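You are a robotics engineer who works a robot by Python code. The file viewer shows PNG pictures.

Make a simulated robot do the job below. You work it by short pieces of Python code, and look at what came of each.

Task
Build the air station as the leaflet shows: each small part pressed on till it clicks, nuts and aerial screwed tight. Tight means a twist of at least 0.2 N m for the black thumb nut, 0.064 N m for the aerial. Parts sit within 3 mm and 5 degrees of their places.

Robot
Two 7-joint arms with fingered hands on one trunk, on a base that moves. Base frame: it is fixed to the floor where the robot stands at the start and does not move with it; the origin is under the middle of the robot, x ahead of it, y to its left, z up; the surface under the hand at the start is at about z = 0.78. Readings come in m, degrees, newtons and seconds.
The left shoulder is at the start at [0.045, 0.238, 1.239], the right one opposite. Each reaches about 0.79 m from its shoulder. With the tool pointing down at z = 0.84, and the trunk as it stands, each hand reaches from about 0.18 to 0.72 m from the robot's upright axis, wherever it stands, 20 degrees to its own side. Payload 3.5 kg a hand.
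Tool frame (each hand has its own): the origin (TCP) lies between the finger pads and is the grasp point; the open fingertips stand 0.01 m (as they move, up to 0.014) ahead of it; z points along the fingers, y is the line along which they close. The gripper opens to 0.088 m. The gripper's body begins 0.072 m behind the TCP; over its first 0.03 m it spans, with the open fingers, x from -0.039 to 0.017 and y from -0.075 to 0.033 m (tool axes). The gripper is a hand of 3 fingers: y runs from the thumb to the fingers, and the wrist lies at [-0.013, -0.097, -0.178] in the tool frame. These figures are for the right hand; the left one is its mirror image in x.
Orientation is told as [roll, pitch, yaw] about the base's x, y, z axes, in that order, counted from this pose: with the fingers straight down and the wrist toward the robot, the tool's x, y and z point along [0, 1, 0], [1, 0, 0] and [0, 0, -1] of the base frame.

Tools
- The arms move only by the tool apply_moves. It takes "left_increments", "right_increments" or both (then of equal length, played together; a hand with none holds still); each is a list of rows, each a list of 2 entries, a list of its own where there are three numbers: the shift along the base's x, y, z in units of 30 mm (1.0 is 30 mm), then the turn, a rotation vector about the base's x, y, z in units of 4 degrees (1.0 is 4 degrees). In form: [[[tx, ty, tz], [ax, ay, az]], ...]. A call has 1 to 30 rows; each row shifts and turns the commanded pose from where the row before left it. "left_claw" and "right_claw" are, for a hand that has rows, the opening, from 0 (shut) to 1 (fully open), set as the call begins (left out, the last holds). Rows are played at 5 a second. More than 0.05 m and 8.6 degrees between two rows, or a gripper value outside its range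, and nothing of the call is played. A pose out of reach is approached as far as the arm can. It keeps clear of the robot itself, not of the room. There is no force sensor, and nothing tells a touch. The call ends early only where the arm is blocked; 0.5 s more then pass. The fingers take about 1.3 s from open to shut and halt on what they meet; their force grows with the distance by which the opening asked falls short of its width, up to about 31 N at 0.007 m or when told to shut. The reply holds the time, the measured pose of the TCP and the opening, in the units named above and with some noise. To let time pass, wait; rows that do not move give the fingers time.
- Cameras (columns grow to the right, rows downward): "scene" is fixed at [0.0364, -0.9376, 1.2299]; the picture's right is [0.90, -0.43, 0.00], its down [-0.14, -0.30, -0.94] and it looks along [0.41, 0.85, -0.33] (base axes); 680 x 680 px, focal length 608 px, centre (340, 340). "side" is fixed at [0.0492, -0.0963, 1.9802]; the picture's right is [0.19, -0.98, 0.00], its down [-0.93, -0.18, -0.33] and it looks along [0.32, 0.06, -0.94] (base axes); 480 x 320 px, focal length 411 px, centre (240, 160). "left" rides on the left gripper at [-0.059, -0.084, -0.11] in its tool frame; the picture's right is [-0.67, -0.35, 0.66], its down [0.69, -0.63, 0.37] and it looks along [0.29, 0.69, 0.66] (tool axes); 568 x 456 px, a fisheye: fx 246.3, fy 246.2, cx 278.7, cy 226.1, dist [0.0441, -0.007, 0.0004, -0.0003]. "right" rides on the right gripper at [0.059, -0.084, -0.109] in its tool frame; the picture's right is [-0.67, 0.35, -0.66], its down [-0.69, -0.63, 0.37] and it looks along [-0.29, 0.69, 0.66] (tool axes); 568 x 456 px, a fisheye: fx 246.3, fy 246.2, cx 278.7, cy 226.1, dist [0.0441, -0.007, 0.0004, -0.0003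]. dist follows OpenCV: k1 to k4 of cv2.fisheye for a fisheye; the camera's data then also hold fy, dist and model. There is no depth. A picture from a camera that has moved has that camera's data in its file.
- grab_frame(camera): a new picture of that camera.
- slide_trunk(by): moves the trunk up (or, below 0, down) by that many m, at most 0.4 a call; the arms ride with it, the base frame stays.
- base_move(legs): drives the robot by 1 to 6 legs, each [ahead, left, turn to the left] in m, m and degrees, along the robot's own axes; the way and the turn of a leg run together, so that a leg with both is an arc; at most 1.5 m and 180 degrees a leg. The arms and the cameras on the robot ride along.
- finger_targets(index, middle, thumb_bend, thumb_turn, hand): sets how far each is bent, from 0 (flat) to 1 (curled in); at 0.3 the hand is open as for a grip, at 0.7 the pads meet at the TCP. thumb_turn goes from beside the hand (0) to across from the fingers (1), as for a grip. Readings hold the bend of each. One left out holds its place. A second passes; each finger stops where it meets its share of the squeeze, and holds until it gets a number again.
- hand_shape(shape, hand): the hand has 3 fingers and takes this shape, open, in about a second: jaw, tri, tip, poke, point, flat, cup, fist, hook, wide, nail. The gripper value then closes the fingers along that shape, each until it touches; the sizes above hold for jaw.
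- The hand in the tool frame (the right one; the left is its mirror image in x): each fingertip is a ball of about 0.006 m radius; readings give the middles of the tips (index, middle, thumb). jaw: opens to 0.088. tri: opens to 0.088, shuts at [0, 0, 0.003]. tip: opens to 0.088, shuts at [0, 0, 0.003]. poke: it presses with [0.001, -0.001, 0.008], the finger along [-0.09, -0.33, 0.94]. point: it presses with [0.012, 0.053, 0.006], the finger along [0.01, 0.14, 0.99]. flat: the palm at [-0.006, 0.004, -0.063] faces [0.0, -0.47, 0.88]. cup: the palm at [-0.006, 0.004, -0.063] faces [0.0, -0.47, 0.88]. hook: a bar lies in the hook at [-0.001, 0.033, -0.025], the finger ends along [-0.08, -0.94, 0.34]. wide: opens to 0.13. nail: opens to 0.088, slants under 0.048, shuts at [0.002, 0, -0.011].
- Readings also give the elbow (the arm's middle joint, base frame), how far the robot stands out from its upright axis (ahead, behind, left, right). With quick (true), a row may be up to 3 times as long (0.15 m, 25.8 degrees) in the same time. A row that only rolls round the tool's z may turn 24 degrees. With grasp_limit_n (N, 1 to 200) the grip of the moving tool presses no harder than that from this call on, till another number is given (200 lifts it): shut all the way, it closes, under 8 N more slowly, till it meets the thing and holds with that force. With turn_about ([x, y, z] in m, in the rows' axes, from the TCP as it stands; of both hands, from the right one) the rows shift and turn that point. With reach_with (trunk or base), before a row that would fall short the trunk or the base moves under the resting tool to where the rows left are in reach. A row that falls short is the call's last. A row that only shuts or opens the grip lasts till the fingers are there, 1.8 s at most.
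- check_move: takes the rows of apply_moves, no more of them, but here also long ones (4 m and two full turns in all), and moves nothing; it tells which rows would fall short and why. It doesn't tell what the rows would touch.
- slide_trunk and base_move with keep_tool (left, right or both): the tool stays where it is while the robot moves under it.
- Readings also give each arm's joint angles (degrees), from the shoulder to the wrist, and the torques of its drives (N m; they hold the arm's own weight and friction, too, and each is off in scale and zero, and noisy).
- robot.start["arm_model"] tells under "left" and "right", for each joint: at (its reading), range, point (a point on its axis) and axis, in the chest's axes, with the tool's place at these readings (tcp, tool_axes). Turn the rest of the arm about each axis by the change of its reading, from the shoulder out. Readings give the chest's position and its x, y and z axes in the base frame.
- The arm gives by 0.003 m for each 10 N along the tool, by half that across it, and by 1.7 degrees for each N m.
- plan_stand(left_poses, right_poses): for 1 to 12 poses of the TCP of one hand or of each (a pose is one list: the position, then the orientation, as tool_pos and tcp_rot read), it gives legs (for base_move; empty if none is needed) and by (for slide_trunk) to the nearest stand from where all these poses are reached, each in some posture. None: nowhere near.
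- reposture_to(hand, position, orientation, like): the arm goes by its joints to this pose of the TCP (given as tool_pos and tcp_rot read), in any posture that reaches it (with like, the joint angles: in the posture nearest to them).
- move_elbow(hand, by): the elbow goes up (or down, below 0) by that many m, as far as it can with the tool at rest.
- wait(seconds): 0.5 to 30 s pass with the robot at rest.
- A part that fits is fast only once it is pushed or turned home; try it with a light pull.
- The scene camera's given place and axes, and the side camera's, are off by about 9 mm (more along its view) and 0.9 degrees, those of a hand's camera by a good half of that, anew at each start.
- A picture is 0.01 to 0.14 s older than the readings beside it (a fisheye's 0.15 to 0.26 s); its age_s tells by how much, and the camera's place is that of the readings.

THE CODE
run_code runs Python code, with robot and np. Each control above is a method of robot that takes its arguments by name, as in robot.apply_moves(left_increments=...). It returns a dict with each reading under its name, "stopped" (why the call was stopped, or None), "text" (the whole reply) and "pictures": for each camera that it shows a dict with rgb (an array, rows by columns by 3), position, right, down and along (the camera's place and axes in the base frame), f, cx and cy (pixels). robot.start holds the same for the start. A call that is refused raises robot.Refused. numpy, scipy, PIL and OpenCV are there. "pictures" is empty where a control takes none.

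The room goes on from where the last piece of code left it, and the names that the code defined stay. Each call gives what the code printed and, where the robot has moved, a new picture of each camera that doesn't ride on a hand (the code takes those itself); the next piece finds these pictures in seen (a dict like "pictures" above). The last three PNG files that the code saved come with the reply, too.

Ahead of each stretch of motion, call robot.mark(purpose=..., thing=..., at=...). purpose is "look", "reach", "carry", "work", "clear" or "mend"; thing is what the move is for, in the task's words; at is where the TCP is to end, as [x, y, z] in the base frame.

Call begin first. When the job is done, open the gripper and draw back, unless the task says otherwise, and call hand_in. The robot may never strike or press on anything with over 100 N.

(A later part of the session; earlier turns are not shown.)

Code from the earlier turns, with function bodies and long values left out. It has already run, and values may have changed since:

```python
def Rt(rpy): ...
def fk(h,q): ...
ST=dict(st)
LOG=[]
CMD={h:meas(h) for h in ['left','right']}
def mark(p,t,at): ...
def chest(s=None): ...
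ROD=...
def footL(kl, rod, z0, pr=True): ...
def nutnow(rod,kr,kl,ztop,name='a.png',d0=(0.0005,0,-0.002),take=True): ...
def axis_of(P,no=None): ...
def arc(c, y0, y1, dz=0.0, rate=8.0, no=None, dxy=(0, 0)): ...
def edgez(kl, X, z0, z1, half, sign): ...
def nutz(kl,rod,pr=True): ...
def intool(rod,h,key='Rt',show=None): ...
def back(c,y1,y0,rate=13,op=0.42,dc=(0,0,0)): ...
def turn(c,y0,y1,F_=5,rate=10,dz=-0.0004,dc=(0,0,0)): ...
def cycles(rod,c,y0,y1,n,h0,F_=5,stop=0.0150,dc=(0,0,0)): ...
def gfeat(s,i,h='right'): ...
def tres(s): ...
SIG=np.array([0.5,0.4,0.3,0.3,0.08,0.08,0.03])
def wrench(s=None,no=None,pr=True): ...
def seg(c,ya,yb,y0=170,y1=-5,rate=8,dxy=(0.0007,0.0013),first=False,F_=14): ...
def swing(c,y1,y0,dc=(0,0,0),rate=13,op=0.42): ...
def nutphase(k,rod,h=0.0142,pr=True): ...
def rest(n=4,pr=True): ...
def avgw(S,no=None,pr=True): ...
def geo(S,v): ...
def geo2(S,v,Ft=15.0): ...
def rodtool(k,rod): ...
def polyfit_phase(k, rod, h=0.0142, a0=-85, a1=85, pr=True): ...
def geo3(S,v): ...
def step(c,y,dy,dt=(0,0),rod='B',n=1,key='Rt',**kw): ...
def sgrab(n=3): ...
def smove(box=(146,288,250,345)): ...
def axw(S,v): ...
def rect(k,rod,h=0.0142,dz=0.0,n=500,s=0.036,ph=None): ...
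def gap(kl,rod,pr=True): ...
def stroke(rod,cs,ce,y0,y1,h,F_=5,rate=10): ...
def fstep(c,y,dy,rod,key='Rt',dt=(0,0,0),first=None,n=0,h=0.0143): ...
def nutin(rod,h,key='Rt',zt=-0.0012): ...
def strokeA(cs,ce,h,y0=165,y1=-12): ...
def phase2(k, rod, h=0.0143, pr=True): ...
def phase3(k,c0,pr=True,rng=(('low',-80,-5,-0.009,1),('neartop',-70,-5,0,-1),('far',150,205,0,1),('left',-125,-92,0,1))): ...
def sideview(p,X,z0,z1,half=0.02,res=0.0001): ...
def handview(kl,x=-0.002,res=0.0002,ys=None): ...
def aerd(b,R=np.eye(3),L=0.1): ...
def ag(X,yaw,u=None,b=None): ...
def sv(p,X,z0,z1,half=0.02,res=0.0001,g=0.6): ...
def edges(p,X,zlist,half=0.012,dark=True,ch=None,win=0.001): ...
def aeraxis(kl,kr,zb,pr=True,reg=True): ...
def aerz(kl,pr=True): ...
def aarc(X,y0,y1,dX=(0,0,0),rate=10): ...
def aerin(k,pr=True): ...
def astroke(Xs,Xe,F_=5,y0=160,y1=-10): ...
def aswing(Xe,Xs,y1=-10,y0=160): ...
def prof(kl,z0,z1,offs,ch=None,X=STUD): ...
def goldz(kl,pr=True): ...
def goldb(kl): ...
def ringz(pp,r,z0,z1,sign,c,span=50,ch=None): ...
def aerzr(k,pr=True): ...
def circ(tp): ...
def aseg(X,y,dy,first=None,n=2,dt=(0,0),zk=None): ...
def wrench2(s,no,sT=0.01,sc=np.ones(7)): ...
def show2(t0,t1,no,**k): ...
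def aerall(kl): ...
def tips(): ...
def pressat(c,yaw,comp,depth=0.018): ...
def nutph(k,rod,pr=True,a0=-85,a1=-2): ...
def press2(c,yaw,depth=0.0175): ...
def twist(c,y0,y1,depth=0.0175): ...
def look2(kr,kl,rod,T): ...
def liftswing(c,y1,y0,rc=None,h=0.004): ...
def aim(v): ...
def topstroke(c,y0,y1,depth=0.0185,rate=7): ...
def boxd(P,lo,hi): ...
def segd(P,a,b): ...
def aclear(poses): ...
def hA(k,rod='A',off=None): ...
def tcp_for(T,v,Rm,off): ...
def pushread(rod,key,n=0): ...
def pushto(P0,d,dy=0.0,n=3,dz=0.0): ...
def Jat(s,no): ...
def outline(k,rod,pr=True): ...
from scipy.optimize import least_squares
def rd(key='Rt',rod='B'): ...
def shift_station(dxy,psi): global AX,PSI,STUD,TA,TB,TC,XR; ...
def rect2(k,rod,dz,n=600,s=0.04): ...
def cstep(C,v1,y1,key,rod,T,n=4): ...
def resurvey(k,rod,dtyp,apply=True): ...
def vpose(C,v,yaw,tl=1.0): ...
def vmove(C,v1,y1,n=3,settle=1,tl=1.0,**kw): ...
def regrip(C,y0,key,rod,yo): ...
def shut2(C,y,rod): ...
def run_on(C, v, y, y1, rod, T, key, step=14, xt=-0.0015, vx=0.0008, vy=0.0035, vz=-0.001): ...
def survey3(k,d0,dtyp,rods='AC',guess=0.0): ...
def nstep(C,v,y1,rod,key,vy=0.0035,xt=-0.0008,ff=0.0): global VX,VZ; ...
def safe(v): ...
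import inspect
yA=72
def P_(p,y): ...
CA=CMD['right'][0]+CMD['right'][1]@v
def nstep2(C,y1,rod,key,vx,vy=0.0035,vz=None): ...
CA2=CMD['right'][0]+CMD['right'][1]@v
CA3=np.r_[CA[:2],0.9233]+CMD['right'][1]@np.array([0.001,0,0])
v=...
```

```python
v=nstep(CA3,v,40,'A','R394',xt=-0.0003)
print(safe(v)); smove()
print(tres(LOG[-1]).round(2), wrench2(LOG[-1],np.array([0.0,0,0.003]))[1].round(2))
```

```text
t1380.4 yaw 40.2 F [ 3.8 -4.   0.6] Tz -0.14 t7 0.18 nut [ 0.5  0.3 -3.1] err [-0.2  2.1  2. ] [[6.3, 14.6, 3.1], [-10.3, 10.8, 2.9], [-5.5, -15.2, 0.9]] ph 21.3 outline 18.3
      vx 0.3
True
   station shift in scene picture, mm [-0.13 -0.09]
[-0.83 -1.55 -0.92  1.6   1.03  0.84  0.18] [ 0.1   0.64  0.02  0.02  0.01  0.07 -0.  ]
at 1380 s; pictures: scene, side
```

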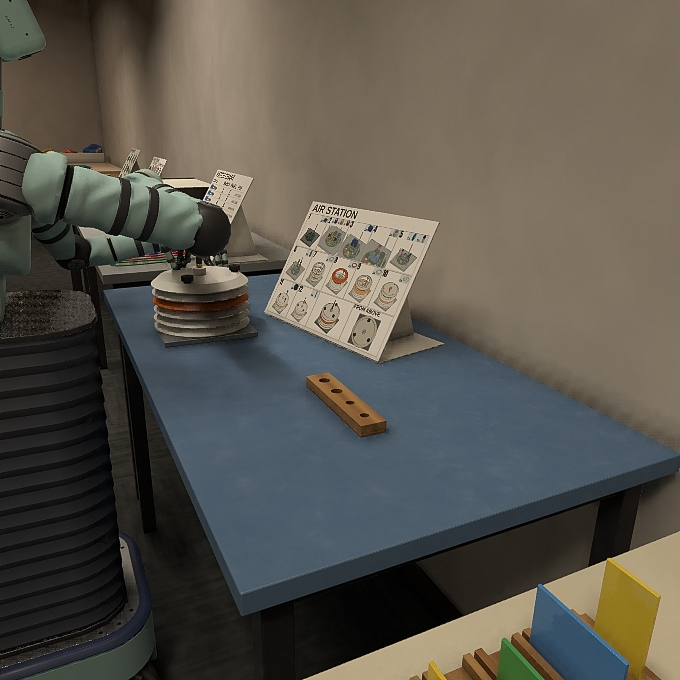

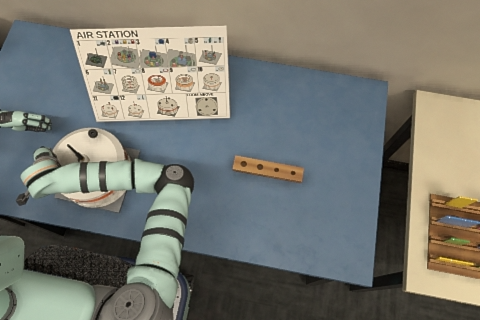

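```python
for s_ in LOG:
    if 'right_joint torques' in s_ and s_['time']>1325:
        w,r_=wrench2(s_,np.array([0.0,0,0.003])); Rm=Rt(s_['right_tcp_rot'])
        print('%.1f'%s_['time'],'yaw %.0f'%s_['right_tcp_rot'][2],np.round(s_['right_tool_pos'][:2],3),(np.array(s_['right_fingertips'])*1000).round(1).tolist(),'F',(Rm.T@w[:3]).round(1),'Tz %.2f'%w[5],tres(s_).round(2))
print([k for k in ST.keys()])
```

```text
1325.1 yaw 86 [0.418 0.393] [[6.8, 11.4, 4.0], [-12.7, 10.4, 2.7], [-1.3, -15.5, 2.3]] F [-1.  -7.8 -1.2] Tz -0.22 [-0.34  2.83  0.43 -1.63 -0.68 -1.21  0.08]
1326.4 yaw 72 [0.417 0.394] [[6.8, 11.4, 4.0], [-11.8, 12.1, 4.5], [-3.6, -16.1, 1.8]] F [-3.2 -8.2 -1.8] Tz -0.22 [-0.25  3.23  0.44 -1.36 -0.72 -1.41  0.01]
1327.3 yaw 72 [0.417 0.394] [[7.9, 16.5, 4.5], [-11.8, 16.5, 4.1], [-4.6, -20.5, 2.3]] F [0.1 0.2 0.1] Tz -0.03 [ 0.56 -0.43 -0.12  0.2  -0.03 -0.01  0.03]
1329.5 yaw 128 [0.418 0.394] [[5.3, 23.8, 3.7], [-8.7, 22.3, 3.6], [0.0, -23.8, 2.5]] F [ 0.1  0.1 -0.3] Tz -0.03 [ 0.52 -0.33  0.11  0.23 -0.02  0.01  0.04]
1331.4 yaw 128 [0.418 0.394] [[5.8, 12.4, 4.1], [-10.4, 11.7, 2.9], [-0.1, -20.0, 2.2]] F [ 0.7 -1.8 -0.1] Tz 0.08 [ 0.14  0.36  0.06 -1.27 -0.2  -0.39 -0.06]
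1332.9 yaw 116 [0.417 0.394] [[5.5, 11.4, 4.3], [-8.7, 12.1, 4.3], [-3.8, -15.7, 2.0]] F [-2.6 -7.2 -0.8] Tz 0.01 [ 0.14  4.03  0.54 -1.86 -1.33 -0.79 -0.15]
1334.0 yaw 106 [0.416 0.393] [[6.7, 11.9, 4.0], [-10.4, 14.2, 4.0], [-4.6, -15.9, 1.2]] F [-4.8 -6.3 -1.3] Tz -0.14 [ 0.66  4.41  0.93 -1.7  -1.47 -0.53 -0.09]
1335.2 yaw 95 [0.42  0.394] [[7.4, 12.9, 4.0], [-8.2, 10.8, 3.4], [-3.8, -14.8, 1.4]] F [  2.3 -12.   -1.4] Tz -0.16 [-1.29  3.79  0.04 -1.8  -0.75 -1.91  0.1 ]
1336.4 yaw 83 [0.42  0.394] [[5.9, 13.7, 3.7], [-8.6, 13.0, 3.6], [-3.0, -15.7, 1.2]] F [  4.6 -13.5  -0.3] Tz -0.26 [-2.73  2.74 -1.37 -0.25  0.06 -2.09  0.22]
1337.8 yaw 72 [0.418 0.398] [[3.8, 2.0, 2.7], [-8.6, 6.0, 3.0], [12.5, 13.1, -9.4]] F [ -1.4 -25.2  -2.2] Tz -0.07 [-3.35  6.04 -1.44 -1.49 -0.35 -4.02 -0.2 ]
1338.9 yaw 72 [0.421 0.408] [[4.1, -4.6, 1.2], [-8.8, -3.3, 0.8], [13.2, 13.6, -8.9]] F [-0.2 -6.2 -2.3] Tz -0.07 [-0.29  1.55  0.25  0.19 -0.1  -0.83  0.01]
1340.0 yaw 73 [0.42  0.402] [[5.3, -5.9, -0.2], [-7.4, -9.7, -3.9], [13.2, 13.6, -8.9]] F [ 0.2 -0.   0.1] Tz -0.05 [ 0.25 -0.42 -0.04 -0.04  0.02 -0.03  0.05]
1341.2 yaw 76 [0.421 0.39 ] [[5.8, 21.6, 3.1], [-9.6, 22.5, 2.9], [-0.4, -23.8, 2.2]] F [-0.  -0.1  0.2] Tz -0.00 [ 0.17  0.12 -0.23 -0.05 -0.01 -0.03 -0.  ]
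1343.8 yaw 125 [0.301 0.325] [[5.8, 21.6, 3.1], [-9.6, 22.5, 2.9], [-0.4, -23.8, 2.2]] F [ 0.1 -0.1 -0.3] Tz -0.02 [ 0.34  0.4  -0.1   0.02  0.02  0.04  0.02]
1344.6 yaw 125 [0.3   0.325] [[5.8, 21.6, 3.1], [-9.6, 22.5, 2.9], [-0.4, -23.8, 2.2]] F [ 0.  -0.3 -0.5] Tz -0.13 [-0.44  0.26  0.41  0.18 -0.07  0.06  0.1 ]
1346.5 yaw 124 [0.3   0.325] [[5.5, 13.9, 2.4], [-10.1, 12.0, 2.6], [0.1, -18.4, 2.2]] F [-0.1  0.3 -0.4] Tz -0.02 [ 0.15 -0.48  0.23 -0.16  0.07  0.06  0.02]
1348.2 yaw 113 [0.303 0.323] [[6.7, 14.2, 4.6], [-13.2, 10.0, 2.8], [-2.6, -14.9, 2.2]] F [-1.9 -5.8  0.5] Tz -0.07 [ 0.69  1.6   0.44 -1.3  -1.03 -1.   -0.05]
1349.5 yaw 102 [0.303 0.324] [[5.4, 15.0, 3.9], [-11.1, 11.2, 2.5], [-3.4, -15.6, 2.1]] F [-0.1 -7.1 -1.9] Tz -0.10 [ 0.57  1.88  0.64 -0.81 -0.48 -1.07  0.03]
1350.9 yaw 91 [0.303 0.324] [[6.1, 15.2, 4.0], [-11.1, 11.2, 2.5], [-3.1, -14.9, 1.5]] F [ 0.3 -8.5 -0. ] Tz -0.20 [-1.14  2.34 -0.21 -1.39 -0.17 -1.35  0.08]
1352.1 yaw 80 [0.303 0.324] [[4.8, 15.6, 3.9], [-11.1, 11.2, 2.5], [-2.4, -15.4, 2.2]] F [ 1.9 -5.9  0.3] Tz -0.34 [-0.91  0.77 -0.95  0.4   0.32 -0.75  0.27]
1353.2 yaw 69 [0.304 0.323] [[5.7, 14.0, 4.4], [-11.1, 11.2, 2.5], [-2.4, -15.4, 2.2]] F [ 4.  -5.6  2.4] Tz -0.33 [-2.52 -0.31 -2.02  1.04  1.02 -0.35  0.31]
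1354.3 yaw 58 [0.303 0.323] [[5.9, 15.2, 4.2], [-12.6, 8.4, 2.1], [-2.4, -15.4, 2.2]] F [ 4.7 -4.2  0.9] Tz -0.37 [-1.26 -0.76 -1.75  1.47  1.15  0.38  0.38]
1355.4 yaw 59 [0.302 0.326] [[5.7, 22.9, 3.8], [-13.2, 21.2, 2.7], [-1.2, -24.0, 1.7]] F [ 0.1  0.  -0.3] Tz -0.02 [ 0.32 -0.44  0.02  0.19 -0.02 -0.02  0.02]
1356.3 yaw 59 [0.302 0.326] [[5.4, 22.4, 2.9], [-8.9, 22.0, 3.3], [0.3, -23.0, 2.6]] F [0.2 1.2 1. ] Tz 0.02 [ 0.2  -0.41 -0.19 -0.29 -0.02  0.05 -0.  ]
1359.8 yaw 72 [0.308 0.463] [[5.4, 22.4, 2.9], [-8.9, 22.0, 3.3], [0.3, -23.0, 2.6]] F [ 0.1 -0.5 -0.2] Tz 0.01 [ 0.38 -0.21 -0.02 -0.05  0.06 -0.06 -0.01]
1360.7 yaw 72 [0.31  0.461] [[5.4, 22.4, 2.9], [-8.9, 22.0, 3.3], [0.3, -23.0, 2.6]] F [ 0.   0.3 -0.3] Tz 0.04 [ 0.04 -0.27  0.08  0.27 -0.04  0.03 -0.02]
1362.6 yaw 72 [0.31  0.461] [[4.7, 13.2, 4.5], [-9.7, 9.9, 4.5], [0.0, -20.3, 2.3]] F [-0.3 -2.4 -0.3] Tz 0.00 [-0.22  0.18 -0.2   0.18  0.08 -0.34 -0.03]
1364.0 yaw 60 [0.309 0.458] [[7.1, 14.6, 3.7], [-11.5, 7.6, 3.2], [-2.4, -15.7, 1.1]] F [-2.2 -7.9 -3.1] Tz -0.10 [-0.76  1.36 -0.04  0.78  0.27 -0.86 -0.05]
1365.6 yaw 49 [0.309 0.458] [[7.1, 14.6, 3.7], [-11.2, 7.9, 2.9], [-3.5, -14.9, 1.3]] F [ 1.1 -3.8 -1.6] Tz -0.04 [-0.61 -0.41 -0.08  1.04  0.58  0.18  0.04]
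1366.8 yaw 38 [0.309 0.457] [[7.1, 14.6, 3.7], [-11.2, 7.9, 2.9], [-2.8, -15.6, 1.8]] F [ 4.6 -1.4  0.2] Tz -0.12 [-0.07 -1.94 -0.34  1.17  0.67  0.93  0.22]
1367.8 yaw 28 [0.309 0.457] [[6.2, 13.7, 3.8], [-11.2, 7.9, 2.9], [-1.7, -16.1, 1.8]] F [10.3 -0.2  0.9] Tz -0.12 [ 0.62 -3.86 -0.16  1.96  0.73  1.99  0.41]
1369.0 yaw 18 [0.309 0.457] [[6.2, 13.7, 3.8], [-11.2, 7.9, 2.9], [-1.7, -16.1, 1.8]] F [11.2 -0.6  1.9] Tz -0.09 [ 0.46 -3.99  0.18  1.47  0.62  2.03  0.4 ]
1370.0 yaw 9 [0.309 0.456] [[6.2, 13.7, 3.8], [-11.2, 7.9, 2.9], [-1.2, -16.5, 1.6]] F [14.5 -1.5  3.8] Tz -0.08 [ 0.52 -3.86  0.66  1.67  0.46  2.48  0.46]
1371.2 yaw 2 [0.308 0.454] [[6.2, 13.7, 3.8], [-9.9, 6.6, 2.2], [-5.4, -14.1, 1.3]] F [13.7 -2.8  3. ] Tz 0.25 [ 0.88 -4.11  1.44  1.73  0.05  2.07  0.17]
1372.0 yaw 2 [0.308 0.456] [[5.6, 17.1, 4.2], [-11.0, 9.8, 2.1], [-5.7, -18.3, 1.5]] F [6.  0.3 0.4] Tz 0.12 [ 0.85 -1.5   0.95  0.35 -0.31  0.6   0.09]
1374.9 yaw 72 [0.309 0.461] [[4.6, 22.0, 2.6], [-10.4, 23.2, 3.3], [-0.3, -22.3, 1.3]] F [-0.5 -1.1 -0.9] Tz -0.01 [-0.13  0.56  0.17  0.19 -0.06 -0.12 -0.01]
1376.8 yaw 72 [0.309 0.459] [[6.6, 13.9, 2.7], [-10.3, 12.0, 2.8], [0.3, -19.5, 2.4]] F [-0.1 -0.5 -0.3] Tz 0.05 [ 0.74 -0.27  0.03 -0.3   0.07 -0.08 -0.04]
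1378.1 yaw 60 [0.308 0.457] [[6.6, 13.9, 2.7], [-9.9, 13.3, 2.7], [-2.2, -15.9, 1.6]] F [-2.8 -8.  -1.6] Tz -0.15 [-1.05  1.55 -0.79  0.45  0.35 -1.03 -0.04]
1379.2 yaw 50 [0.309 0.458] [[6.2, 15.0, 3.6], [-10.3, 10.8, 2.9], [-2.9, -15.1, 0.8]] F [-1.  -6.6  0.1] Tz -0.06 [-1.06  0.03 -1.36  0.73  0.83 -0.4  -0.05]
1380.4 yaw 40 [0.309 0.458] [[6.3, 14.6, 3.1], [-10.3, 10.8, 2.9], [-5.5, -15.2, 0.9]] F [ 3.8 -4.   0.6] Tz -0.14 [-0.83 -1.55 -0.92  1.6   1.03  0.84  0.18]
['stopped', 'text', 'time', 'left_tool_pos', 'left_tcp_rot', 'left_gripper_width', 'left_shape', 'left_bend', 'left_fingertips', 'left_joint angles', 'left_joint torques', 'left_elbow', 'right_tool_pos', 'right_tcp_rot', 'right_gripper_width', 'right_shape', 'right_bend', 'right_fingertips', 'right_joint angles', 'right_joint torques', 'right_elbow', 'trunk travel left (down, up)', 'robot x, y, heading', 'stands out', 'chest position', 'chest axes', "left joints allow a turn about the tool's z of", "right joints allow a turn about the tool's z of", 'right hand out of reach, approached as far as the arm can', 'stopped in row 7 (right hand)', 'stopped in row 4 (right hand)', 'stopped in row 5 (right hand)']
at 1380 s; pictures: none, as the robot has not moved
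```

```python
v=nstep2(CA3,30,'A','R395',-0.0007,vy=0.004,vz=-0.0004)
print(safe(v)); smove()
print(tres(LOG[-1]).round(2), wrench2(LOG[-1],np.array([0.0,0,0.003]))[1].round(2))
```

```text
t1381.6 yaw 29.9 F [17.8 -0.9  3.2] Tz 0.18 t7 0.37 nut [ 4.3 -0.3 -2.5] err [-6.5  3.2  3.4] [[5.4, 14.3, 2.5], [-7.4, 11.8, 2.6], [-1.3, -14.0, 0.4]] ph 16.1 outline 14.6
False
   station shift in scene picture, mm [-0.2  -0.13]
[-0.04 -5.81 -0.04  3.86  1.4   3.67  0.37] [ 0.52  3.34  0.43  0.15  0.04  0.35 -0.01]
at 1382 s; pictures: scene, side
```

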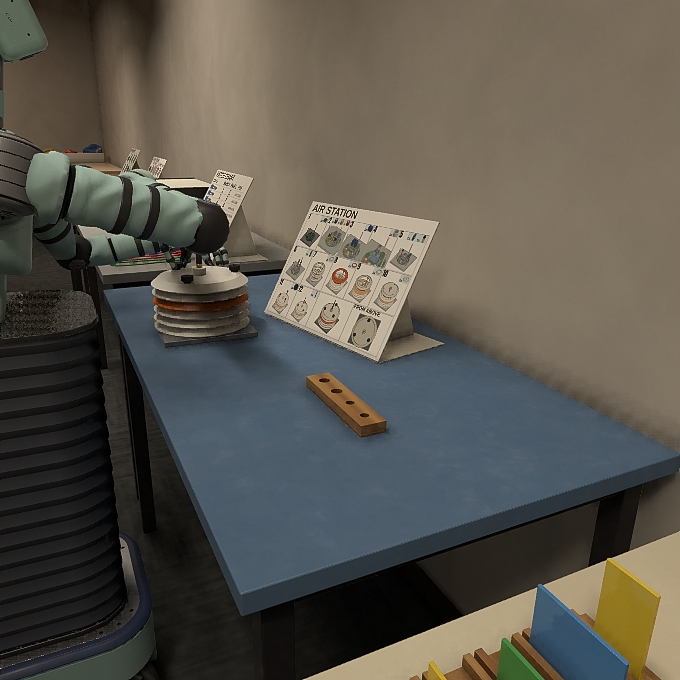

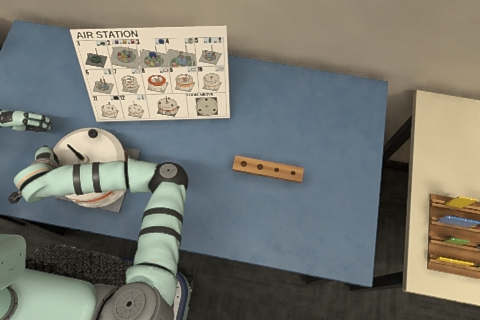

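```python
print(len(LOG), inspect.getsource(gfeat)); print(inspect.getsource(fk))
out=[]
for i,s_ in enumerate(LOG):
    if 'right_joint torques' not in s_: continue
    p=np.array(s_['right_tool_pos'])
    if p[2]>0.97 or p[2]<0.915 or s_['time']<700: continue
    d={k:np.linalg.norm(p[:2]-ROD[k][:2]) for k in ROD}; k=min(d,key=d.get)
    if d[k]<0.022: out.append((i,k))
print(len(out), LOG[out[0][0]]['time'])
last=None
for i,k in out:
    s_=LOG[i]
    if last is None or k!=last[1] or s_['time']-LOG[last[0]]['time']>15: print(k,i,'t %.0f'%s_['time'],np.round(s_['right_tool_pos'],4),'yaw %.0f'%s_['right_tcp_rot'][2])
    last=(i,k)
```

```text
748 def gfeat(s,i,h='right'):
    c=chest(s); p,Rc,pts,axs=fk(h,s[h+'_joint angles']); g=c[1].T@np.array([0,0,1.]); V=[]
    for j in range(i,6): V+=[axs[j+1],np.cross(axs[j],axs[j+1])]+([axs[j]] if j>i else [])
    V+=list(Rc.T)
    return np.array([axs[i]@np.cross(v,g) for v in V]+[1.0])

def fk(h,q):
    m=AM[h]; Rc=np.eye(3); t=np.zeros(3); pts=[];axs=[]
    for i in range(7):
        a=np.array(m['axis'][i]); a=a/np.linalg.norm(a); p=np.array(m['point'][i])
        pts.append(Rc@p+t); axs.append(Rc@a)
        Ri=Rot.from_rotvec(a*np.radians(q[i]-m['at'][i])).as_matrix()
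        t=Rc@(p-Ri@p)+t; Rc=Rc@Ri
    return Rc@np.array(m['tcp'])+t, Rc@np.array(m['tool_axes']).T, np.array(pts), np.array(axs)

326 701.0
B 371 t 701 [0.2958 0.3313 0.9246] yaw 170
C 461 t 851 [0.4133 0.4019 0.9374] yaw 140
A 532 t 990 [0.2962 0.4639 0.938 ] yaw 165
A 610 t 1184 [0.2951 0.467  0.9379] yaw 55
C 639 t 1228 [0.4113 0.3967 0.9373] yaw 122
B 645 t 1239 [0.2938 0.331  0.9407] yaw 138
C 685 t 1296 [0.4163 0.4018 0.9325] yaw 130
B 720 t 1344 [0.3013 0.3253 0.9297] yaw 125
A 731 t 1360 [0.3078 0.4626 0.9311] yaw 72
at 1382 s; pictures: none, as the robot has not moved
```

```python
for i in range(355,645):
    s_=LOG[i]
    if 'right_joint torques' not in s_: continue
    T=np.array(s_['right_fingertips'])*1000
    if not (T[0,1]-T[2,1]<37 and T[0,1]-T[2,1]>22): continue
    if i>0 and abs(LOG[i-1]['right_tcp_rot'][2]-s_['right_tcp_rot'][2])<0.7 and abs(LOG[i-1]['right_gripper_width']-s_['right_gripper_width'])<0.002: continue
    w,r_=wrench2(s_,np.array([-0.002,0,0.003])); Rm=Rt(s_['right_tcp_rot'])
    print(i,'%.0f'%s_['time'],'y%.0f'%s_['right_tcp_rot'][2],np.round(s_['right_tool_pos'],3),'F',(Rm.T@w[:3]).round(1),'Tz %.2f'%w[5],'t7 %.2f'%tres(s_)[6])
```

```text
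356 665 y21 [0.337 0.403 0.92 ] F [-0.5  0.1  2.4] Tz 0.01 t7 -0.04
361 676 y-45 [ 0.579 -0.06   0.794] F [-0.1 -0.5 -0.4] Tz 0.01 t7 -0.01
363 685 y137 [0.302 0.296 0.956] F [ 0.5 -0.1  0.1] Tz -0.09 t7 0.09
364 686 y160 [0.293 0.33  0.938] F [ 0.2 -0.2 -0.7] Tz -0.04 t7 0.04
369 693 y80 [0.295 0.334 0.923] F [ 0.7 -2.4 -0.8] Tz -0.01 t7 0.02
370 696 y5 [0.298 0.335 0.923] F [-0.4  1.6  1. ] Tz 0.03 t7 -0.03
372 706 y-5 [0.298 0.334 0.924] F [ 1.1 -0.7 -1.7] Tz -0.02 t7 0.05
374 715 y-6 [0.298 0.337 0.924] F [-3.9 -1.2 -1.3] Tz -0.07 t7 -0.07
376 723 y-5 [0.296 0.335 0.924] F [-2.1 -0.2 -2. ] Tz -0.02 t7 -0.04
378 732 y-6 [0.297 0.334 0.924] F [-3.3 -1.6 -1.5] Tz 0.01 t7 -0.12
380 741 y-5 [0.298 0.337 0.923] F [-5.5 -3.3 -1.1] Tz 0.04 t7 -0.23
382 750 y-6 [0.297 0.335 0.922] F [ 0.2 -2.3  1.4] Tz -0.08 t7 0.03
384 758 y-5 [0.298 0.334 0.923] F [-5.4  1.  -1.9] Tz -0.01 t7 -0.14
386 765 y124 [0.294 0.332 0.92 ] F [-1.9 -1.  -0.9] Tz -0.09 t7 0.01
387 767 y79 [0.295 0.335 0.921] F [-2.  -4.  -2.5] Tz -0.04 t7 -0.04
388 769 y34 [0.296 0.337 0.922] F [-2.5 -1.2 -2.4] Tz -0.04 t7 -0.04
389 771 y-5 [0.298 0.337 0.922] F [-1.6 -1.5 -1. ] Tz -0.03 t7 -0.03
391 777 y125 [0.293 0.331 0.922] F [-3.9 -0.9  0.8] Tz -0.07 t7 -0.10
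392 778 y80 [0.292 0.334 0.92 ] F [-5.7 -4.9 -2.1] Tz -0.08 t7 -0.13
393 780 y35 [0.296 0.337 0.921] F [-7.1 -1.1 -2.2] Tz -0.22 t7 -0.04
397 789 y34 [0.297 0.334 0.92 ] F [-0.2 -1.1 -0. ] Tz -0.06 t7 0.03
398 790 y30 [0.297 0.334 0.921] F [-2.9  0.3 -0.2] Tz -0.05 t7 -0.04
399 791 y25 [0.298 0.335 0.922] F [-4.2 -1.4 -0.3] Tz -0.18 t7 0.01
400 792 y20 [0.298 0.336 0.922] F [-4.7 -1.4 -0.3] Tz -0.18 t7 -0.01
401 792 y15 [0.298 0.336 0.922] F [-5.6 -3.7 -2.2] Tz -0.21 t7 -0.02
402 793 y8 [0.297 0.334 0.92 ] F [-2.7 -3.4 -0.9] Tz -0.15 t7 0.01
403 794 y1 [0.297 0.333 0.92 ] F [-1.6 -0.9  2. ] Tz -0.02 t7 -0.06
404 794 y-6 [0.297 0.334 0.92 ] F [-0.8 -2.4  0.1] Tz -0.14 t7 0.06
405 795 y-13 [0.297 0.332 0.92 ] F [ 0.6  0.6 -2.6] Tz -0.16 t7 0.17
433 816 y46 [0.292 0.335 0.921] F [-4.6 -0.  -0.9] Tz -0.07 t7 -0.08
444 827 y95 [0.292 0.336 0.921] F [-0.5 -0.9  0.2] Tz -0.01 t7 -0.01
445 828 y87 [0.292 0.335 0.922] F [-4.4 -1.4 -2.3] Tz -0.12 t7 -0.04
447 829 y79 [0.29  0.335 0.922] F [-6.4 -1.4 -3.4] Tz -0.11 t7 -0.10
449 830 y72 [0.291 0.334 0.921] F [-4.8  1.3 -2.4] Tz -0.15 t7 -0.00
460 844 y-65 [ 0.501 -0.304  0.795] F [0.1 0.4 0.8] Tz -0.06 t7 0.05
461 851 y140 [0.413 0.402 0.937] F [ 0.6 -0.   0.1] Tz -0.01 t7 0.03
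464 858 y-40 [0.416 0.403 0.924] F [-4.8 -0.1 -0.6] Tz -0.10 t7 -0.06
466 867 y-40 [0.416 0.402 0.925] F [-1.6 -0.3 -1.4] Tz 0.04 t7 -0.08
468 876 y-40 [0.417 0.401 0.926] F [-2.4 -1.  -1.4] Tz 0.01 t7 -0.08
470 885 y-40 [0.416 0.402 0.925] F [ 1.3 -1.4 -0.8] Tz -0.03 t7 0.05
472 894 y-40 [0.417 0.401 0.926] F [-0.8 -1.1 -0. ] Tz 0.02 t7 -0.05
474 903 y-40 [0.417 0.402 0.924] F [ 1.1  1.5 -1.5] Tz -0.04 t7 0.09
476 912 y-40 [0.417 0.401 0.926] F [-4.8  1.4 -2.8] Tz -0.06 t7 -0.07
478 921 y-40 [0.417 0.402 0.924] F [1.3 0.1 0.7] Tz -0.04 t7 0.07
480 927 y120 [0.41  0.399 0.922] F [-1.7 -0.4 -0.6] Tz 0.06 t7 -0.10
481 928 y100 [0.41  0.401 0.923] F [-3.2  0.2 -0.5] Tz 0.02 t7 -0.12
482 929 y80 [0.41  0.402 0.922] F [-3.4 -0.1 -0.9] Tz 0.02 t7 -0.12
483 930 y60 [0.412 0.403 0.923] F [-4.3 -1.8 -1.9] Tz 0.02 t7 -0.15
484 932 y40 [0.414 0.404 0.923] F [-2.6 -0.2 -1.5] Tz -0.12 t7 0.03
485 933 y30 [0.416 0.402 0.922] F [-2.2  2.   0.7] Tz -0.09 t7 0.02
488 935 y20 [0.416 0.402 0.922] F [-2.4 -0.8 -0.7] Tz -0.04 t7 -0.04
491 937 y5 [0.417 0.404 0.922] F [-1.2  0.9  0.4] Tz -0.04 t7 0.01
494 939 y-10 [0.418 0.403 0.922] F [-0.4  1.7  1.2] Tz -0.03 t7 0.02
497 941 y-25 [0.417 0.402 0.922] F [-0.3  1.1 -0.7] Tz 0.01 t7 -0.00
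498 941 y-25 [0.417 0.402 0.922] F [ 1.1  1.4 -0.5] Tz -0.02 t7 0.07
500 943 y-40 [0.417 0.402 0.923] F [ 0.7  1.3 -1.7] Tz -0.11 t7 0.13
504 950 y115 [0.413 0.402 0.922] F [-0.2  1.  -0.2] Tz -0.04 t7 0.04
505 952 y95 [0.413 0.402 0.922] F [0.6 0.7 0.3] Tz -0.01 t7 0.03
506 953 y75 [0.41  0.402 0.922] F [-1.5  0.5 -0.7] Tz 0.02 t7 -0.05
507 955 y55 [0.413 0.403 0.923] F [0.2 0.8 0.2] Tz 0.01 t7 -0.00
508 956 y40 [0.414 0.403 0.923] F [-0.1  1.  -1.4] Tz -0.08 t7 0.08
510 957 y25 [0.416 0.402 0.922] F [-2.6 -0.8 -2.3] Tz -0.17 t7 0.07
512 959 y10 [0.415 0.404 0.921] F [-4.7 -0.4 -2.5] Tz -0.18 t7 0.01
514 960 y-5 [0.416 0.406 0.922] F [-8.5  0.6 -3.7] Tz -0.16 t7 -0.08
516 962 y-20 [0.416 0.404 0.923] F [-7.9  2.2 -1.6] Tz -0.17 t7 -0.07
519 967 y26 [0.413 0.405 0.921] F [-7.2 -0.1 -2.2] Tz -0.18 t7 -0.07
521 968 y17 [0.412 0.406 0.921] F [-7.4 -0.1 -3.2] Tz -0.27 t7 0.01
530 982 y-72 [ 0.431 -0.37   0.794] F [0.1 0.5 0.5] Tz -0.01 t7 0.02
531 983 y-66 [ 0.43  -0.364  0.868] F [-0.1 -0.3 -0.2] Tz -0.00 t7 -0.01
532 990 y165 [0.296 0.464 0.938] F [ 0.5 -0.1 -0.2] Tz 0.05 t7 -0.03
534 996 y-12 [0.3   0.47  0.926] F [ 0.6  1.5 -1.4] Tz -0.06 t7 0.09
536 1005 y-12 [0.298 0.47  0.926] F [-4.4  0.  -2.6] Tz -0.03 t7 -0.10
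538 1013 y-12 [0.299 0.471 0.926] F [-0.9  4.  -2.2] Tz -0.05 t7 0.07
540 1022 y-12 [0.3   0.471 0.925] F [ 2.3  2.3 -2.1] Tz -0.06 t7 0.16
542 1031 y-12 [0.3   0.471 0.926] F [-2.   1.8 -2.3] Tz -0.10 t7 0.06
544 1040 y-13 [0.299 0.471 0.924] F [ 0.8 -1.   0.9] Tz -0.11 t7 0.10
546 1049 y-13 [0.299 0.471 0.924] F [-3.1  0.1 -1.7] Tz -0.01 t7 -0.08
548 1058 y-13 [0.3   0.471 0.924] F [ 1.3 -0.4  1.2] Tz 0.00 t7 0.02
550 1065 y84 [0.294 0.469 0.923] F [-1.2  1.3 -1.5] Tz 0.00 t7 -0.02
551 1066 y64 [0.295 0.47  0.923] F [-0.8  2.  -2.2] Tz 0.02 t7 -0.01
552 1067 y44 [0.296 0.472 0.923] F [-0.5  0.3 -1.8] Tz 0.04 t7 -0.03
553 1068 y24 [0.296 0.471 0.923] F [-0.7  1.5 -1.9] Tz -0.01 t7 0.02
554 1069 y4 [0.297 0.473 0.922] F [ 0.4 -0.2 -1.4] Tz -0.05 t7 0.06
556 1074 y89 [0.294 0.468 0.923] F [-1.7  2.   0.2] Tz 0.05 t7 -0.08
557 1075 y69 [0.294 0.472 0.921] F [-1.8  3.2 -1.3] Tz -0.06 t7 0.02
558 1076 y49 [0.295 0.472 0.922] F [-2.5  1.3 -1.8] Tz -0.12 t7 0.05
559 1077 y29 [0.296 0.472 0.921] F [-1.   1.7 -1.6] Tz -0.09 t7 0.06
562 1082 y35 [0.296 0.472 0.92 ] F [-4.8  0.1 -1.9] Tz -0.02 t7 -0.12
564 1084 y26 [0.295 0.473 0.92 ] F [-9.1 -1.6 -2.1] Tz -0.20 t7 -0.12
567 1086 y17 [0.296 0.475 0.92 ] F [-8.6 -0.3 -1.2] Tz -0.06 t7 -0.20
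574 1093 y33 [0.294 0.472 0.92 ] F [-8.1 -3.1 -2.6] Tz -0.13 t7 -0.15
576 1094 y26 [0.293 0.474 0.921] F [-9.9 -1.8 -3.6] Tz -0.17 t7 -0.15
582 1105 y-52 [ 0.457 -0.184  0.825] F [0.1 0.7 0.3] Tz -0.02 t7 0.02
611 1186 y55 [0.295 0.471 0.932] F [-0.4 -7.1 12.7] Tz -0.09 t7 -0.08
637 1220 y17 [0.3   0.468 0.932] F [ 1.2 -0.8  3.5] Tz 0.05 t7 -0.03
638 1222 y30 [0.294 0.469 0.943] F [0.2 0.2 0.7] Tz -0.01 t7 0.01
at 1382 s; pictures: none, as the robot has not moved
```

```python
def Jof(s_,no=np.array([0,0,0.003])):
    c=chest(s_); p,Rc,pts,axs=fk('right',s_['right_joint angles']); p=p+Rc@no; return np.hstack([np.cross(axs,p-pts)@Rc,axs@Rc])
D=[]
for i,s_ in enumerate(LOG):
    if 'right_joint torques' not in s_: continue
    try: w,r_=wrench2(s_,np.array([0,0,0.003]))
    except Exception: continue
    if np.linalg.norm(w[:3])>6 and s_['time']>680: D.append((i,Jof(s_),tres(s_),np.linalg.norm(w[:3])))
print(len(D))
def resid(x,det=False):
    sc=np.r_[x[:5],1.0,x[5]]; R_=[]
    for i,J,t,fn in D:
        sT=0.05+0.004*fn
        A=np.vstack([J/SIG[:,None],np.diag([1/50,1/50,1/50,1/sT,1/sT,1/0.15])]); b=np.r_[t/sc/SIG,np.zeros(6)]; sol=np.linalg.lstsq(A,b,rcond=None)[0]; r=b-A@sol; R_.append(r)
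        if det and LOG[i]['time']>1300: print(i,'%.0f'%LOG[i]['time'],sol.round(2),(t/sc-J@sol).round(2))
    return np.r_[np.concatenate(R_),(x-1)/0.3]
o=least_squares(resid,np.ones(6),loss='soft_l1'); print(o.x.round(3),np.sum(resid(np.ones(6))**2),np.sum(resid(o.x)**2)); _=resid(o.x,True)
```

```text
128
[0.792 0.59  0.626 0.669 0.646 0.625] 2786.826394463601 739.1814639540336
688 1300 [-14.9  -12.61  -1.18  -0.07   0.07   0.27] [-0.69  0.05  0.3  -0.24  0.02  0.02  0.01]
689 1302 [ -8.8  -17.77   0.27  -0.08   0.05   0.15] [-0.27  0.45 -0.12 -0.02  0.03  0.05  0.  ]
690 1303 [  4.59 -27.73   1.64   0.07  -0.13   0.11] [-0.59 -0.02  0.19  0.62 -0.08 -0.01  0.01]
691 1304 [ 5.56 -6.83 -3.03 -0.01 -0.01  0.08] [-0.77 -0.01  0.28  0.33 -0.04  0.    0.  ]
697 1312 [ 19.08 -16.74  -5.81  -0.08  -0.07  -0.09] [-0.62  0.09  0.26  0.11  0.    0.   -0.01]
704 1321 [  0.67 -12.79  -2.09  -0.04   0.05   0.04] [-0.02 -0.45  0.29 -0.67  0.04 -0.03  0.  ]
705 1323 [ 1.72 -9.34 -2.88  0.02  0.03  0.23] [-0.31 -0.22  0.24  0.12 -0.04 -0.01  0.01]
706 1324 [  2.81 -10.88  -0.13  -0.01   0.01   0.23] [-0.25  0.41 -0.14  0.46 -0.04  0.04  0.01]
707 1325 [-3.25 -8.61 -1.68  0.02  0.06  0.31] [ 0.11 -0.35  0.15 -0.24 -0.01 -0.03  0.02]
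708 1326 [-5.44 -8.37 -2.38  0.01  0.01  0.29] [-0.03 -0.03 -0.04  0.27 -0.05 -0.02  0.02]
712 1333 [ -5.99 -10.19  -1.2   -0.03  -0.01   0.06] [-0.45  0.41 -0.05  0.28  0.    0.04 -0.  ]
713 1334 [-8.51 -8.95 -2.18  0.01 -0.02  0.25] [-0.35  0.72 -0.26  0.92 -0.07  0.07  0.01]
714 1335 [ -0.02 -13.57  -1.78   0.02   0.08   0.28] [-0.16 -0.35  0.24 -0.15 -0.02 -0.03  0.01]
715 1336 [  4.84 -14.63   0.02   0.02   0.03   0.38] [-0.1   0.16 -0.1   0.47 -0.07  0.01  0.02]
716 1338 [ -2.95 -26.68  -2.07  -0.02  -0.03   0.05] [-0.13  0.12 -0.05  0.23 -0.03  0.01  0.  ]
717 1339 [-0.45 -7.11 -3.23 -0.   -0.04  0.11] [-0.37 -0.01  0.    0.55 -0.08 -0.01  0.01]
723 1348 [-4.54 -6.17  0.81  0.08 -0.01  0.15] [ 0.64 -0.6   0.03  0.48 -0.08 -0.07  0.02]
724 1350 [-1.35 -7.98 -2.79  0.04  0.01  0.16] [ 0.37 -0.37  0.01  0.18 -0.04 -0.04  0.01]
725 1351 [-0.83 -9.42  0.07 -0.03  0.13  0.21] [-0.26  0.16  0.12 -0.7   0.08  0.03  0.  ]
726 1352 [ 2.89 -6.72  0.59  0.03  0.01  0.47] [ 0.57 -0.37 -0.18  0.42 -0.08 -0.07  0.03]
727 1353 [ 6.24 -7.34  3.7   0.03  0.02  0.46] [ 0.03 -0.72  0.05  0.24 -0.04 -0.1   0.03]
728 1354 [ 6.59 -7.24  1.19  0.02  0.03  0.54] [ 0.85 -0.46 -0.3   0.18 -0.02 -0.1   0.03]
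734 1364 [-2.24 -9.81 -3.98 -0.04 -0.01  0.08] [-0.69  0.13 -0.07  0.4  -0.06  0.    0.  ]
737 1368 [10.64 -4.41 -2.09 -0.02  0.    0.41] [ 0.59 -0.61 -0.3  -0.1   0.02 -0.1   0.02]
738 1369 [11.06 -4.41 -1.39  0.03  0.02  0.37] [ 0.32 -0.69  0.08 -0.43  0.07 -0.1   0.02]
739 1370 [13.5  -4.87 -0.35  0.1   0.14  0.33] [ 0.35  0.43  0.2  -0.09  0.05  0.03  0.01]
740 1371 [14.67 -5.16 -1.11  0.08 -0.02 -0.15] [ 0.02  0.31  0.25 -0.12 -0.    0.06 -0.01]
744 1378 [-2.78 -9.68 -1.47 -0.03 -0.01  0.13] [-0.27  0.1  -0.17  0.4  -0.06 -0.01  0.01]
745 1379 [-0.57 -9.03  0.78  0.01 -0.03  0.06] [ 0.46 -0.44 -0.09 -0.06  0.01 -0.05  0.01]
747 1382 [17.43 -8.05 -1.64  0.02  0.08  0.08] [ 0.35  0.41 -0.08  0.05  0.    0.04  0.  ]
at 1382 s; pictures: none, as the robot has not moved
```

```python
FS=[]
for s_ in LOG:
    if 'right_joint torques' not in s_: continue
    t=tres(s_)
    if np.all(np.abs(t)<3.2*SIG+0.02): FS.append(s_)
print(len(FS))
G=[]
for s_ in FS:
    c=chest(s_); p,Rc,pts,axs=fk('right',s_['right_joint angles']); g=c[1].T@np.array([0,0,-1.]); G.append((Rc,axs,g,np.array(s_['right_joint torques']),pts))
def pred(x):
    mc=x[:3]; s5,s7=x[3:5]; z=x[5:8]; l6=x[8]; l6b=x[9]; l5=x[10:12]; o=[]
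    for Rc,axs,g,t,pts in G:
        m7=Rc@mc; m6=m7+l6*np.cross(axs[5],axs[6])
        m5=m6+l6b*axs[5]+l5[0]*np.cross(axs[4],axs[5])
        o.append([s5*axs[4]@np.cross(m5,-g)+z[0],axs[5]@np.cross(m6,-g)+z[1],s7*axs[6]@np.cross(m7,-g)+z[2]])
    return np.array(o)
Tm=np.array([x[3][4:] for x in G]); print(Tm.std(0))
o2=least_squares(lambda x:np.r_[((pred(x)-Tm)/SIG[4:]).ravel(),x[8:12]/0.1],np.r_[0,0.5,1,1,1,0,0,0,0,0,0,0],loss='soft_l1')
cov=np.linalg.pinv(o2.jac.T@o2.jac); print(o2.x.round(3)); print(np.sqrt(np.diag(cov)).round(3)); print((pred(o2.x)-Tm).std(0))
```

```text
474
[0.1904 0.2703 0.0332]
[ 0.073  0.465  0.457  0.532  0.084 -0.006  0.108  0.003 -0.116  0.034 -0.013  0.   ]
[0.021 0.009 0.054 0.046 0.163 0.026 0.024 0.007 0.045 0.075 0.049 0.1  ]
[0.0683 0.0772 0.0332]
at 1382 s; pictures: none, as the robot has not moved
```

```python
SC6=np.r_[o.x[:5],1.0]/0.68
def F6(s_,no=np.array([-0.001,0,0.003]),sT=0.05):
    J=Jof(s_,no); t=tres(s_); sg=SIG[:6]/SC6
    A=np.vstack([J[:6]/sg[:,None],np.diag([1/50,1/50,1/50,1/sT,1/sT,1/0.2])]); sol=np.linalg.lstsq(A,np.r_[t[:6]/SC6/sg,np.zeros(6)],rcond=None)[0]
    return sol[:3],J[6,:3]@sol[:3],t[6],J[6,5]
free=[369,370,372,374,376,378,380,382,384,386,387,388,389,464,466,468,470,472,474,476,478,480,481,482,483,534,536,538,540,542,544,546,548,550,551,552,553,554]
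X=np.array([F6(LOG[i])[1:3] for i in free]); print(X.round(2).T)
b=np.polyfit(X[:,0],X[:,1],1); print('t7 = %.2f*lever + %.3f'%tuple(b),'res',np.std(np.polyval(b,X[:,0])-X[:,1]).round(3), 'inverse slope',1/np.polyfit(X[:,1],X[:,0],1)[0])
for i in [393,399,400,401,402,510,512,514,516,519,521,558,559,564,567,574,576]+list(range(686,748)):
    s_=LOG[i]
    if s_['right_gripper_width']>0.03: continue
    Ff,lv,t7,a=F6(s_); print(i,'%.0f'%s_['time'],'y%.0f'%s_['right_tcp_rot'][2],np.round(s_['right_tool_pos'][:2],3),Ff.round(1),'lever %.2f t7 %.2f'%(lv,t7),'Tz(s7=0.85,1,1.15)',[round((t7/q-lv)/a,2) for q in (0.85,1,1.15)])
```

```text
.1] lever -0.12 t7 0.01 Tz(s7=0.85,1,1.15) [np.float64(0.17), np.float64(0.17), np.float64(0.17)]
510 957 y25 [0.416 0.402] [-2.2 -0.6 -1.8] lever -0.06 t7 0.07 Tz(s7=0.85,1,1.15) [np.float64(0.18), np.float64(0.16), np.float64(0.15)]
512 959 y10 [0.415 0.404] [-3.5  0.2 -1.4] lever -0.10 t7 0.01 Tz(s7=0.85,1,1.15) [np.float64(0.14), np.float64(0.14), np.float64(0.13)]
514 960 y-5 [0.416 0.406] [-6.7  0.9 -1.4] lever -0.19 t7 -0.08 Tz(s7=0.85,1,1.15) [np.float64(0.12), np.float64(0.14), np.float64(0.15)]
516 962 y-20 [0.416 0.404] [-6.2  2.2  0.4] lever -0.18 t7 -0.07 Tz(s7=0.85,1,1.15) [np.float64(0.12), np.float64(0.13), np.float64(0.15)]
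519 967 y26 [0.413 0.405] [-5.3  1.6 -0.7] lever -0.15 t7 -0.07 Tz(s7=0.85,1,1.15) [np.float64(0.08), np.float64(0.1), np.float64(0.11)]
521 968 y17 [0.412 0.406] [-5.5  1.1 -1.7] lever -0.15 t7 0.01 Tz(s7=0.85,1,1.15) [np.float64(0.2), np.float64(0.2), np.float64(0.2)]
558 1076 y49 [0.295 0.472] [-2.1  1.5 -1.5] lever -0.04 t7 0.05 Tz(s7=0.85,1,1.15) [np.float64(0.12), np.float64(0.11), np.float64(0.11)]
559 1077 y29 [0.296 0.472] [-0.4  2.1 -1.1] lever 0.02 t7 0.06 Tz(s7=0.85,1,1.15) [np.float64(0.07), np.float64(0.05), np.float64(0.04)]
564 1084 y26 [0.295 0.473] [-7.3 -0.9 -0.1] lever -0.24 t7 -0.12 Tz(s7=0.85,1,1.15) [np.float64(0.12), np.float64(0.15), np.float64(0.17)]
567 1086 y17 [0.296 0.475] [-7.1 -0.   0.8] lever -0.23 t7 -0.20 Tz(s7=0.85,1,1.15) [np.float64(-0.01), np.float64(0.04), np.float64(0.07)]
574 1093 y33 [0.294 0.472] [-6.5 -2.4 -0.8] lever -0.22 t7 -0.15 Tz(s7=0.85,1,1.15) [np.float64(0.05), np.float64(0.09), np.float64(0.11)]
576 1094 y26 [0.293 0.474] [-8.  -1.2 -1.4] lever -0.25 t7 -0.15 Tz(s7=0.85,1,1.15) [np.float64(0.1), np.float64(0.13), np.float64(0.15)]
687 1299 y130 [0.414 0.402] [-3.9  1.9  0.5] lever -0.11 t7 -0.07 Tz(s7=0.85,1,1.15) [np.float64(0.03), np.float64(0.05), np.float64(0.06)]
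688 1300 y118 [0.415 0.4  ] [-10.   -8.4  -0.7] lever -0.39 t7 -0.20 Tz(s7=0.85,1,1.15) [np.float64(0.19), np.float64(0.23), np.float64(0.27)]
689 1302 y105 [0.416 0.398] [ -5.7 -11.9   0.2] lever -0.29 t7 -0.19 Tz(s7=0.85,1,1.15) [np.float64(0.08), np.float64(0.13), np.float64(0.16)]
690 1303 y93 [0.42  0.402] [  2.5 -18.7   1.4] lever -0.11 t7 -0.08 Tz(s7=0.85,1,1.15) [np.float64(0.01), np.float64(0.03), np.float64(0.04)]
691 1304 y93 [0.417 0.415] [ 3.7 -4.5 -1.9] lever 0.09 t7 0.12 Tz(s7=0.85,1,1.15) [np.float64(0.07), np.float64(0.04), np.float64(0.02)]
692 1305 y93 [0.415 0.411] [ 0.1 -0.1 -0.5] lever 0.01 t7 0.02 Tz(s7=0.85,1,1.15) [np.float64(0.02), np.float64(0.02), np.float64(0.01)]
696 1310 y130 [0.418 0.401] [ 0.2 -1.3  0.8] lever -0.01 t7 -0.02 Tz(s7=0.85,1,1.15) [np.float64(-0.02), np.float64(-0.01), np.float64(-0.01)]
697 1312 y120 [0.424 0.402] [ 13.5 -11.3  -4. ] lever 0.35 t7 0.22 Tz(s7=0.85,1,1.15) [np.float64(-0.11), np.float64(-0.16), np.float64(-0.19)]
702 1319 y127 [0.418 0.396] [ 0.6 -0.6 -0.2] lever 0.02 t7 0.01 Tz(s7=0.85,1,1.15) [np.float64(-0.01), np.float64(-0.01), np.float64(-0.01)]
703 1320 y126 [0.418 0.396] [ 1.  -2.9  0.8] lever -0.00 t7 0.06 Tz(s7=0.85,1,1.15) [np.float64(0.09), np.float64(0.08), np.float64(0.07)]
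704 1321 y116 [0.42  0.394] [ 0.7 -8.8 -1.5] lever -0.05 t7 -0.02 Tz(s7=0.85,1,1.15) [np.float64(0.03), np.float64(0.04), np.float64(0.04)]
705 1323 y106 [0.418 0.393] [ 0.8 -6.1 -1.7] lever -0.02 t7 0.12 Tz(s7=0.85,1,1.15) [np.float64(0.2), np.float64(0.18), np.float64(0.16)]
706 1324 y96 [0.418 0.393] [ 1.6 -7.1  0.1] lever -0.01 t7 0.11 Tz(s7=0.85,1,1.15) [np.float64(0.18), np.float64(0.16), np.float64(0.14)]
707 1325 y86 [0.418 0.393] [-2.5 -5.6 -1. ] lever -0.12 t7 0.08 Tz(s7=0.85,1,1.15) [np.float64(0.27), np.float64(0.25), np.float64(0.24)]
708 1326 y72 [0.417 0.394] [-3.9 -5.4 -1.5] lever -0.16 t7 0.01 Tz(s7=0.85,1,1.15) [np.float64(0.22), np.float64(0.22), np.float64(0.21)]
709 1327 y72 [0.417 0.394] [-0.1  0.4  0. ] lever 0.00 t7 0.03 Tz(s7=0.85,1,1.15) [np.float64(0.04), np.float64(0.04), np.float64(0.03)]
711 1331 y128 [0.418 0.394] [ 0.5 -1.8 -0.2] lever 0.00 t7 -0.06 Tz(s7=0.85,1,1.15) [np.float64(-0.09), np.float64(-0.08), np.float64(-0.07)]
712 1333 y116 [0.417 0.394] [-3.9 -6.9 -0.7] lever -0.18 t7 -0.15 Tz(s7=0.85,1,1.15) [np.float64(0.01), np.float64(0.04), np.float64(0.06)]
713 1334 y106 [0.416 0.393] [-6.2 -5.7 -1.2] lever -0.24 t7 -0.09 Tz(s7=0.85,1,1.15) [np.float64(0.17), np.float64(0.19), np.float64(0.2)]
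714 1335 y95 [0.42  0.394] [-0.2 -9.  -1.1] lever -0.08 t7 0.10 Tz(s7=0.85,1,1.15) [np.float64(0.25), np.float64(0.23), np.float64(0.21)]
715 1336 y83 [0.42  0.394] [ 2.9 -9.4  0.2] lever 0.00 t7 0.22 Tz(s7=0.85,1,1.15) [np.float64(0.32), np.float64(0.27), np.float64(0.24)]
716 1338 y72 [0.418 0.398] [ -2.1 -18.   -1.3] lever -0.22 t7 -0.20 Tz(s7=0.85,1,1.15) [np.float64(-0.01), np.float64(0.03), np.float64(0.06)]
717 1339 y72 [0.421 0.408] [-0.5 -4.6 -2. ] lever -0.04 t7 0.01 Tz(s7=0.85,1,1.15) [np.float64(0.07), np.float64(0.07), np.float64(0.07)]
718 1340 y73 [0.42  0.402] [0.1 0.1 0.1] lever 0.00 t7 0.05 Tz(s7=0.85,1,1.15) [np.float64(0.07), np.float64(0.06), np.float64(0.05)]
722 1346 y124 [0.3   0.325] [-0.3  0.3 -0.4] lever -0.00 t7 0.02 Tz(s7=0.85,1,1.15) [np.float64(0.03), np.float64(0.03), np.float64(0.03)]
723 1348 y113 [0.303 0.323] [-3.9 -3.9  0.6] lever -0.16 t7 -0.05 Tz(s7=0.85,1,1.15) [np.float64(0.13), np.float64(0.14), np.float64(0.15)]
724 1350 y102 [0.303 0.324] [-1.3 -5.2 -1.9] lever -0.08 t7 0.03 Tz(s7=0.85,1,1.15) [np.float64(0.14), np.float64(0.13), np.float64(0.13)]
725 1351 y91 [0.303 0.324] [-0.3 -6.3  0.1] lever -0.07 t7 0.08 Tz(s7=0.85,1,1.15) [np.float64(0.2), np.float64(0.18), np.float64(0.17)]
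726 1352 y80 [0.303 0.324] [ 1.5 -4.1  0.5] lever 0.00 t7 0.27 Tz(s7=0.85,1,1.15) [np.float64(0.39), np.float64(0.33), np.float64(0.29)]
727 1353 y69 [0.304 0.323] [ 3.8 -4.8  2.8] lever 0.06 t7 0.31 Tz(s7=0.85,1,1.15) [np.float64(0.39), np.float64(0.32), np.float64(0.27)]
728 1354 y58 [0.303 0.323] [ 4.  -4.6  1. ] lever 0.08 t7 0.38 Tz(s7=0.85,1,1.15) [np.float64(0.46), np.float64(0.38), np.float64(0.32)]
733 1363 y72 [0.31  0.461] [-0.1 -1.9 -0.2] lever -0.02 t7 -0.03 Tz(s7=0.85,1,1.15) [np.float64(-0.02), np.float64(-0.01), np.float64(-0.01)]
734 1364 y60 [0.309 0.458] [-1.5 -6.5 -2.6] lever -0.09 t7 -0.05 Tz(s7=0.85,1,1.15) [np.float64(0.04), np.float64(0.05), np.float64(0.06)]
735 1366 y49 [0.309 0.458] [ 1.  -4.2 -1.7] lever 0.00 t7 0.04 Tz(s7=0.85,1,1.15) [np.float64(0.06), np.float64(0.05), np.float64(0.04)]
736 1367 y38 [0.309 0.457] [ 3.1 -2.6 -0.7] lever 0.08 t7 0.22 Tz(s7=0.85,1,1.15) [np.float64(0.22), np.float64(0.18), np.float64(0.14)]
737 1368 y28 [0.309 0.457] [ 7.  -2.4 -1.2] lever 0.21 t7 0.41 Tz(s7=0.85,1,1.15) [np.float64(0.35), np.float64(0.26), np.float64(0.19)]
738 1369 y18 [0.309 0.457] [ 7.5 -2.6 -0.7] lever 0.22 t7 0.40 Tz(s7=0.85,1,1.15) [np.float64(0.32), np.float64(0.23), np.float64(0.17)]
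739 1370 y9 [0.309 0.456] [ 9.8 -3.2  0.1] lever 0.28 t7 0.46 Tz(s7=0.85,1,1.15) [np.float64(0.33), np.float64(0.23), np.float64(0.15)]
740 1371 y2 [0.308 0.454] [ 9.8 -3.9 -1. ] lever 0.28 t7 0.17 Tz(s7=0.85,1,1.15) [np.float64(-0.1), np.float64(-0.14), np.float64(-0.16)]
741 1372 y2 [0.308 0.456] [ 4.9 -0.  -0.9] lever 0.16 t7 0.09 Tz(s7=0.85,1,1.15) [np.float64(-0.07), np.float64(-0.09), np.float64(-0.1)]
743 1377 y72 [0.309 0.459] [-0.1 -0.5 -0.4] lever -0.00 t7 -0.04 Tz(s7=0.85,1,1.15) [np.float64(-0.05), np.float64(-0.05), np.float64(-0.04)]
744 1378 y60 [0.308 0.457] [-2.  -6.4 -0.9] lever -0.12 t7 -0.04 Tz(s7=0.85,1,1.15) [np.float64(0.09), np.float64(0.1), np.float64(0.1)]
745 1379 y50 [0.309 0.458] [-0.6 -6.2  0.4] lever -0.08 t7 -0.05 Tz(s7=0.85,1,1.15) [np.float64(0.03), np.float64(0.04), np.float64(0.05)]
746 1380 y40 [0.309 0.458] [ 2.5 -5.2 -0.1] lever 0.03 t7 0.18 Tz(s7=0.85,1,1.15) [np.float64(0.23), np.float64(0.19), np.float64(0.16)]
747 1382 y30 [0.312 0.454] [12.2 -5.4 -1. ] lever 0.34 t7 0.37 Tz(s7=0.85,1,1.15) [np.float64(0.12), np.float64(0.04), np.float64(-0.02)]
at 1382 s; pictures: none, as the robot has not moved
```

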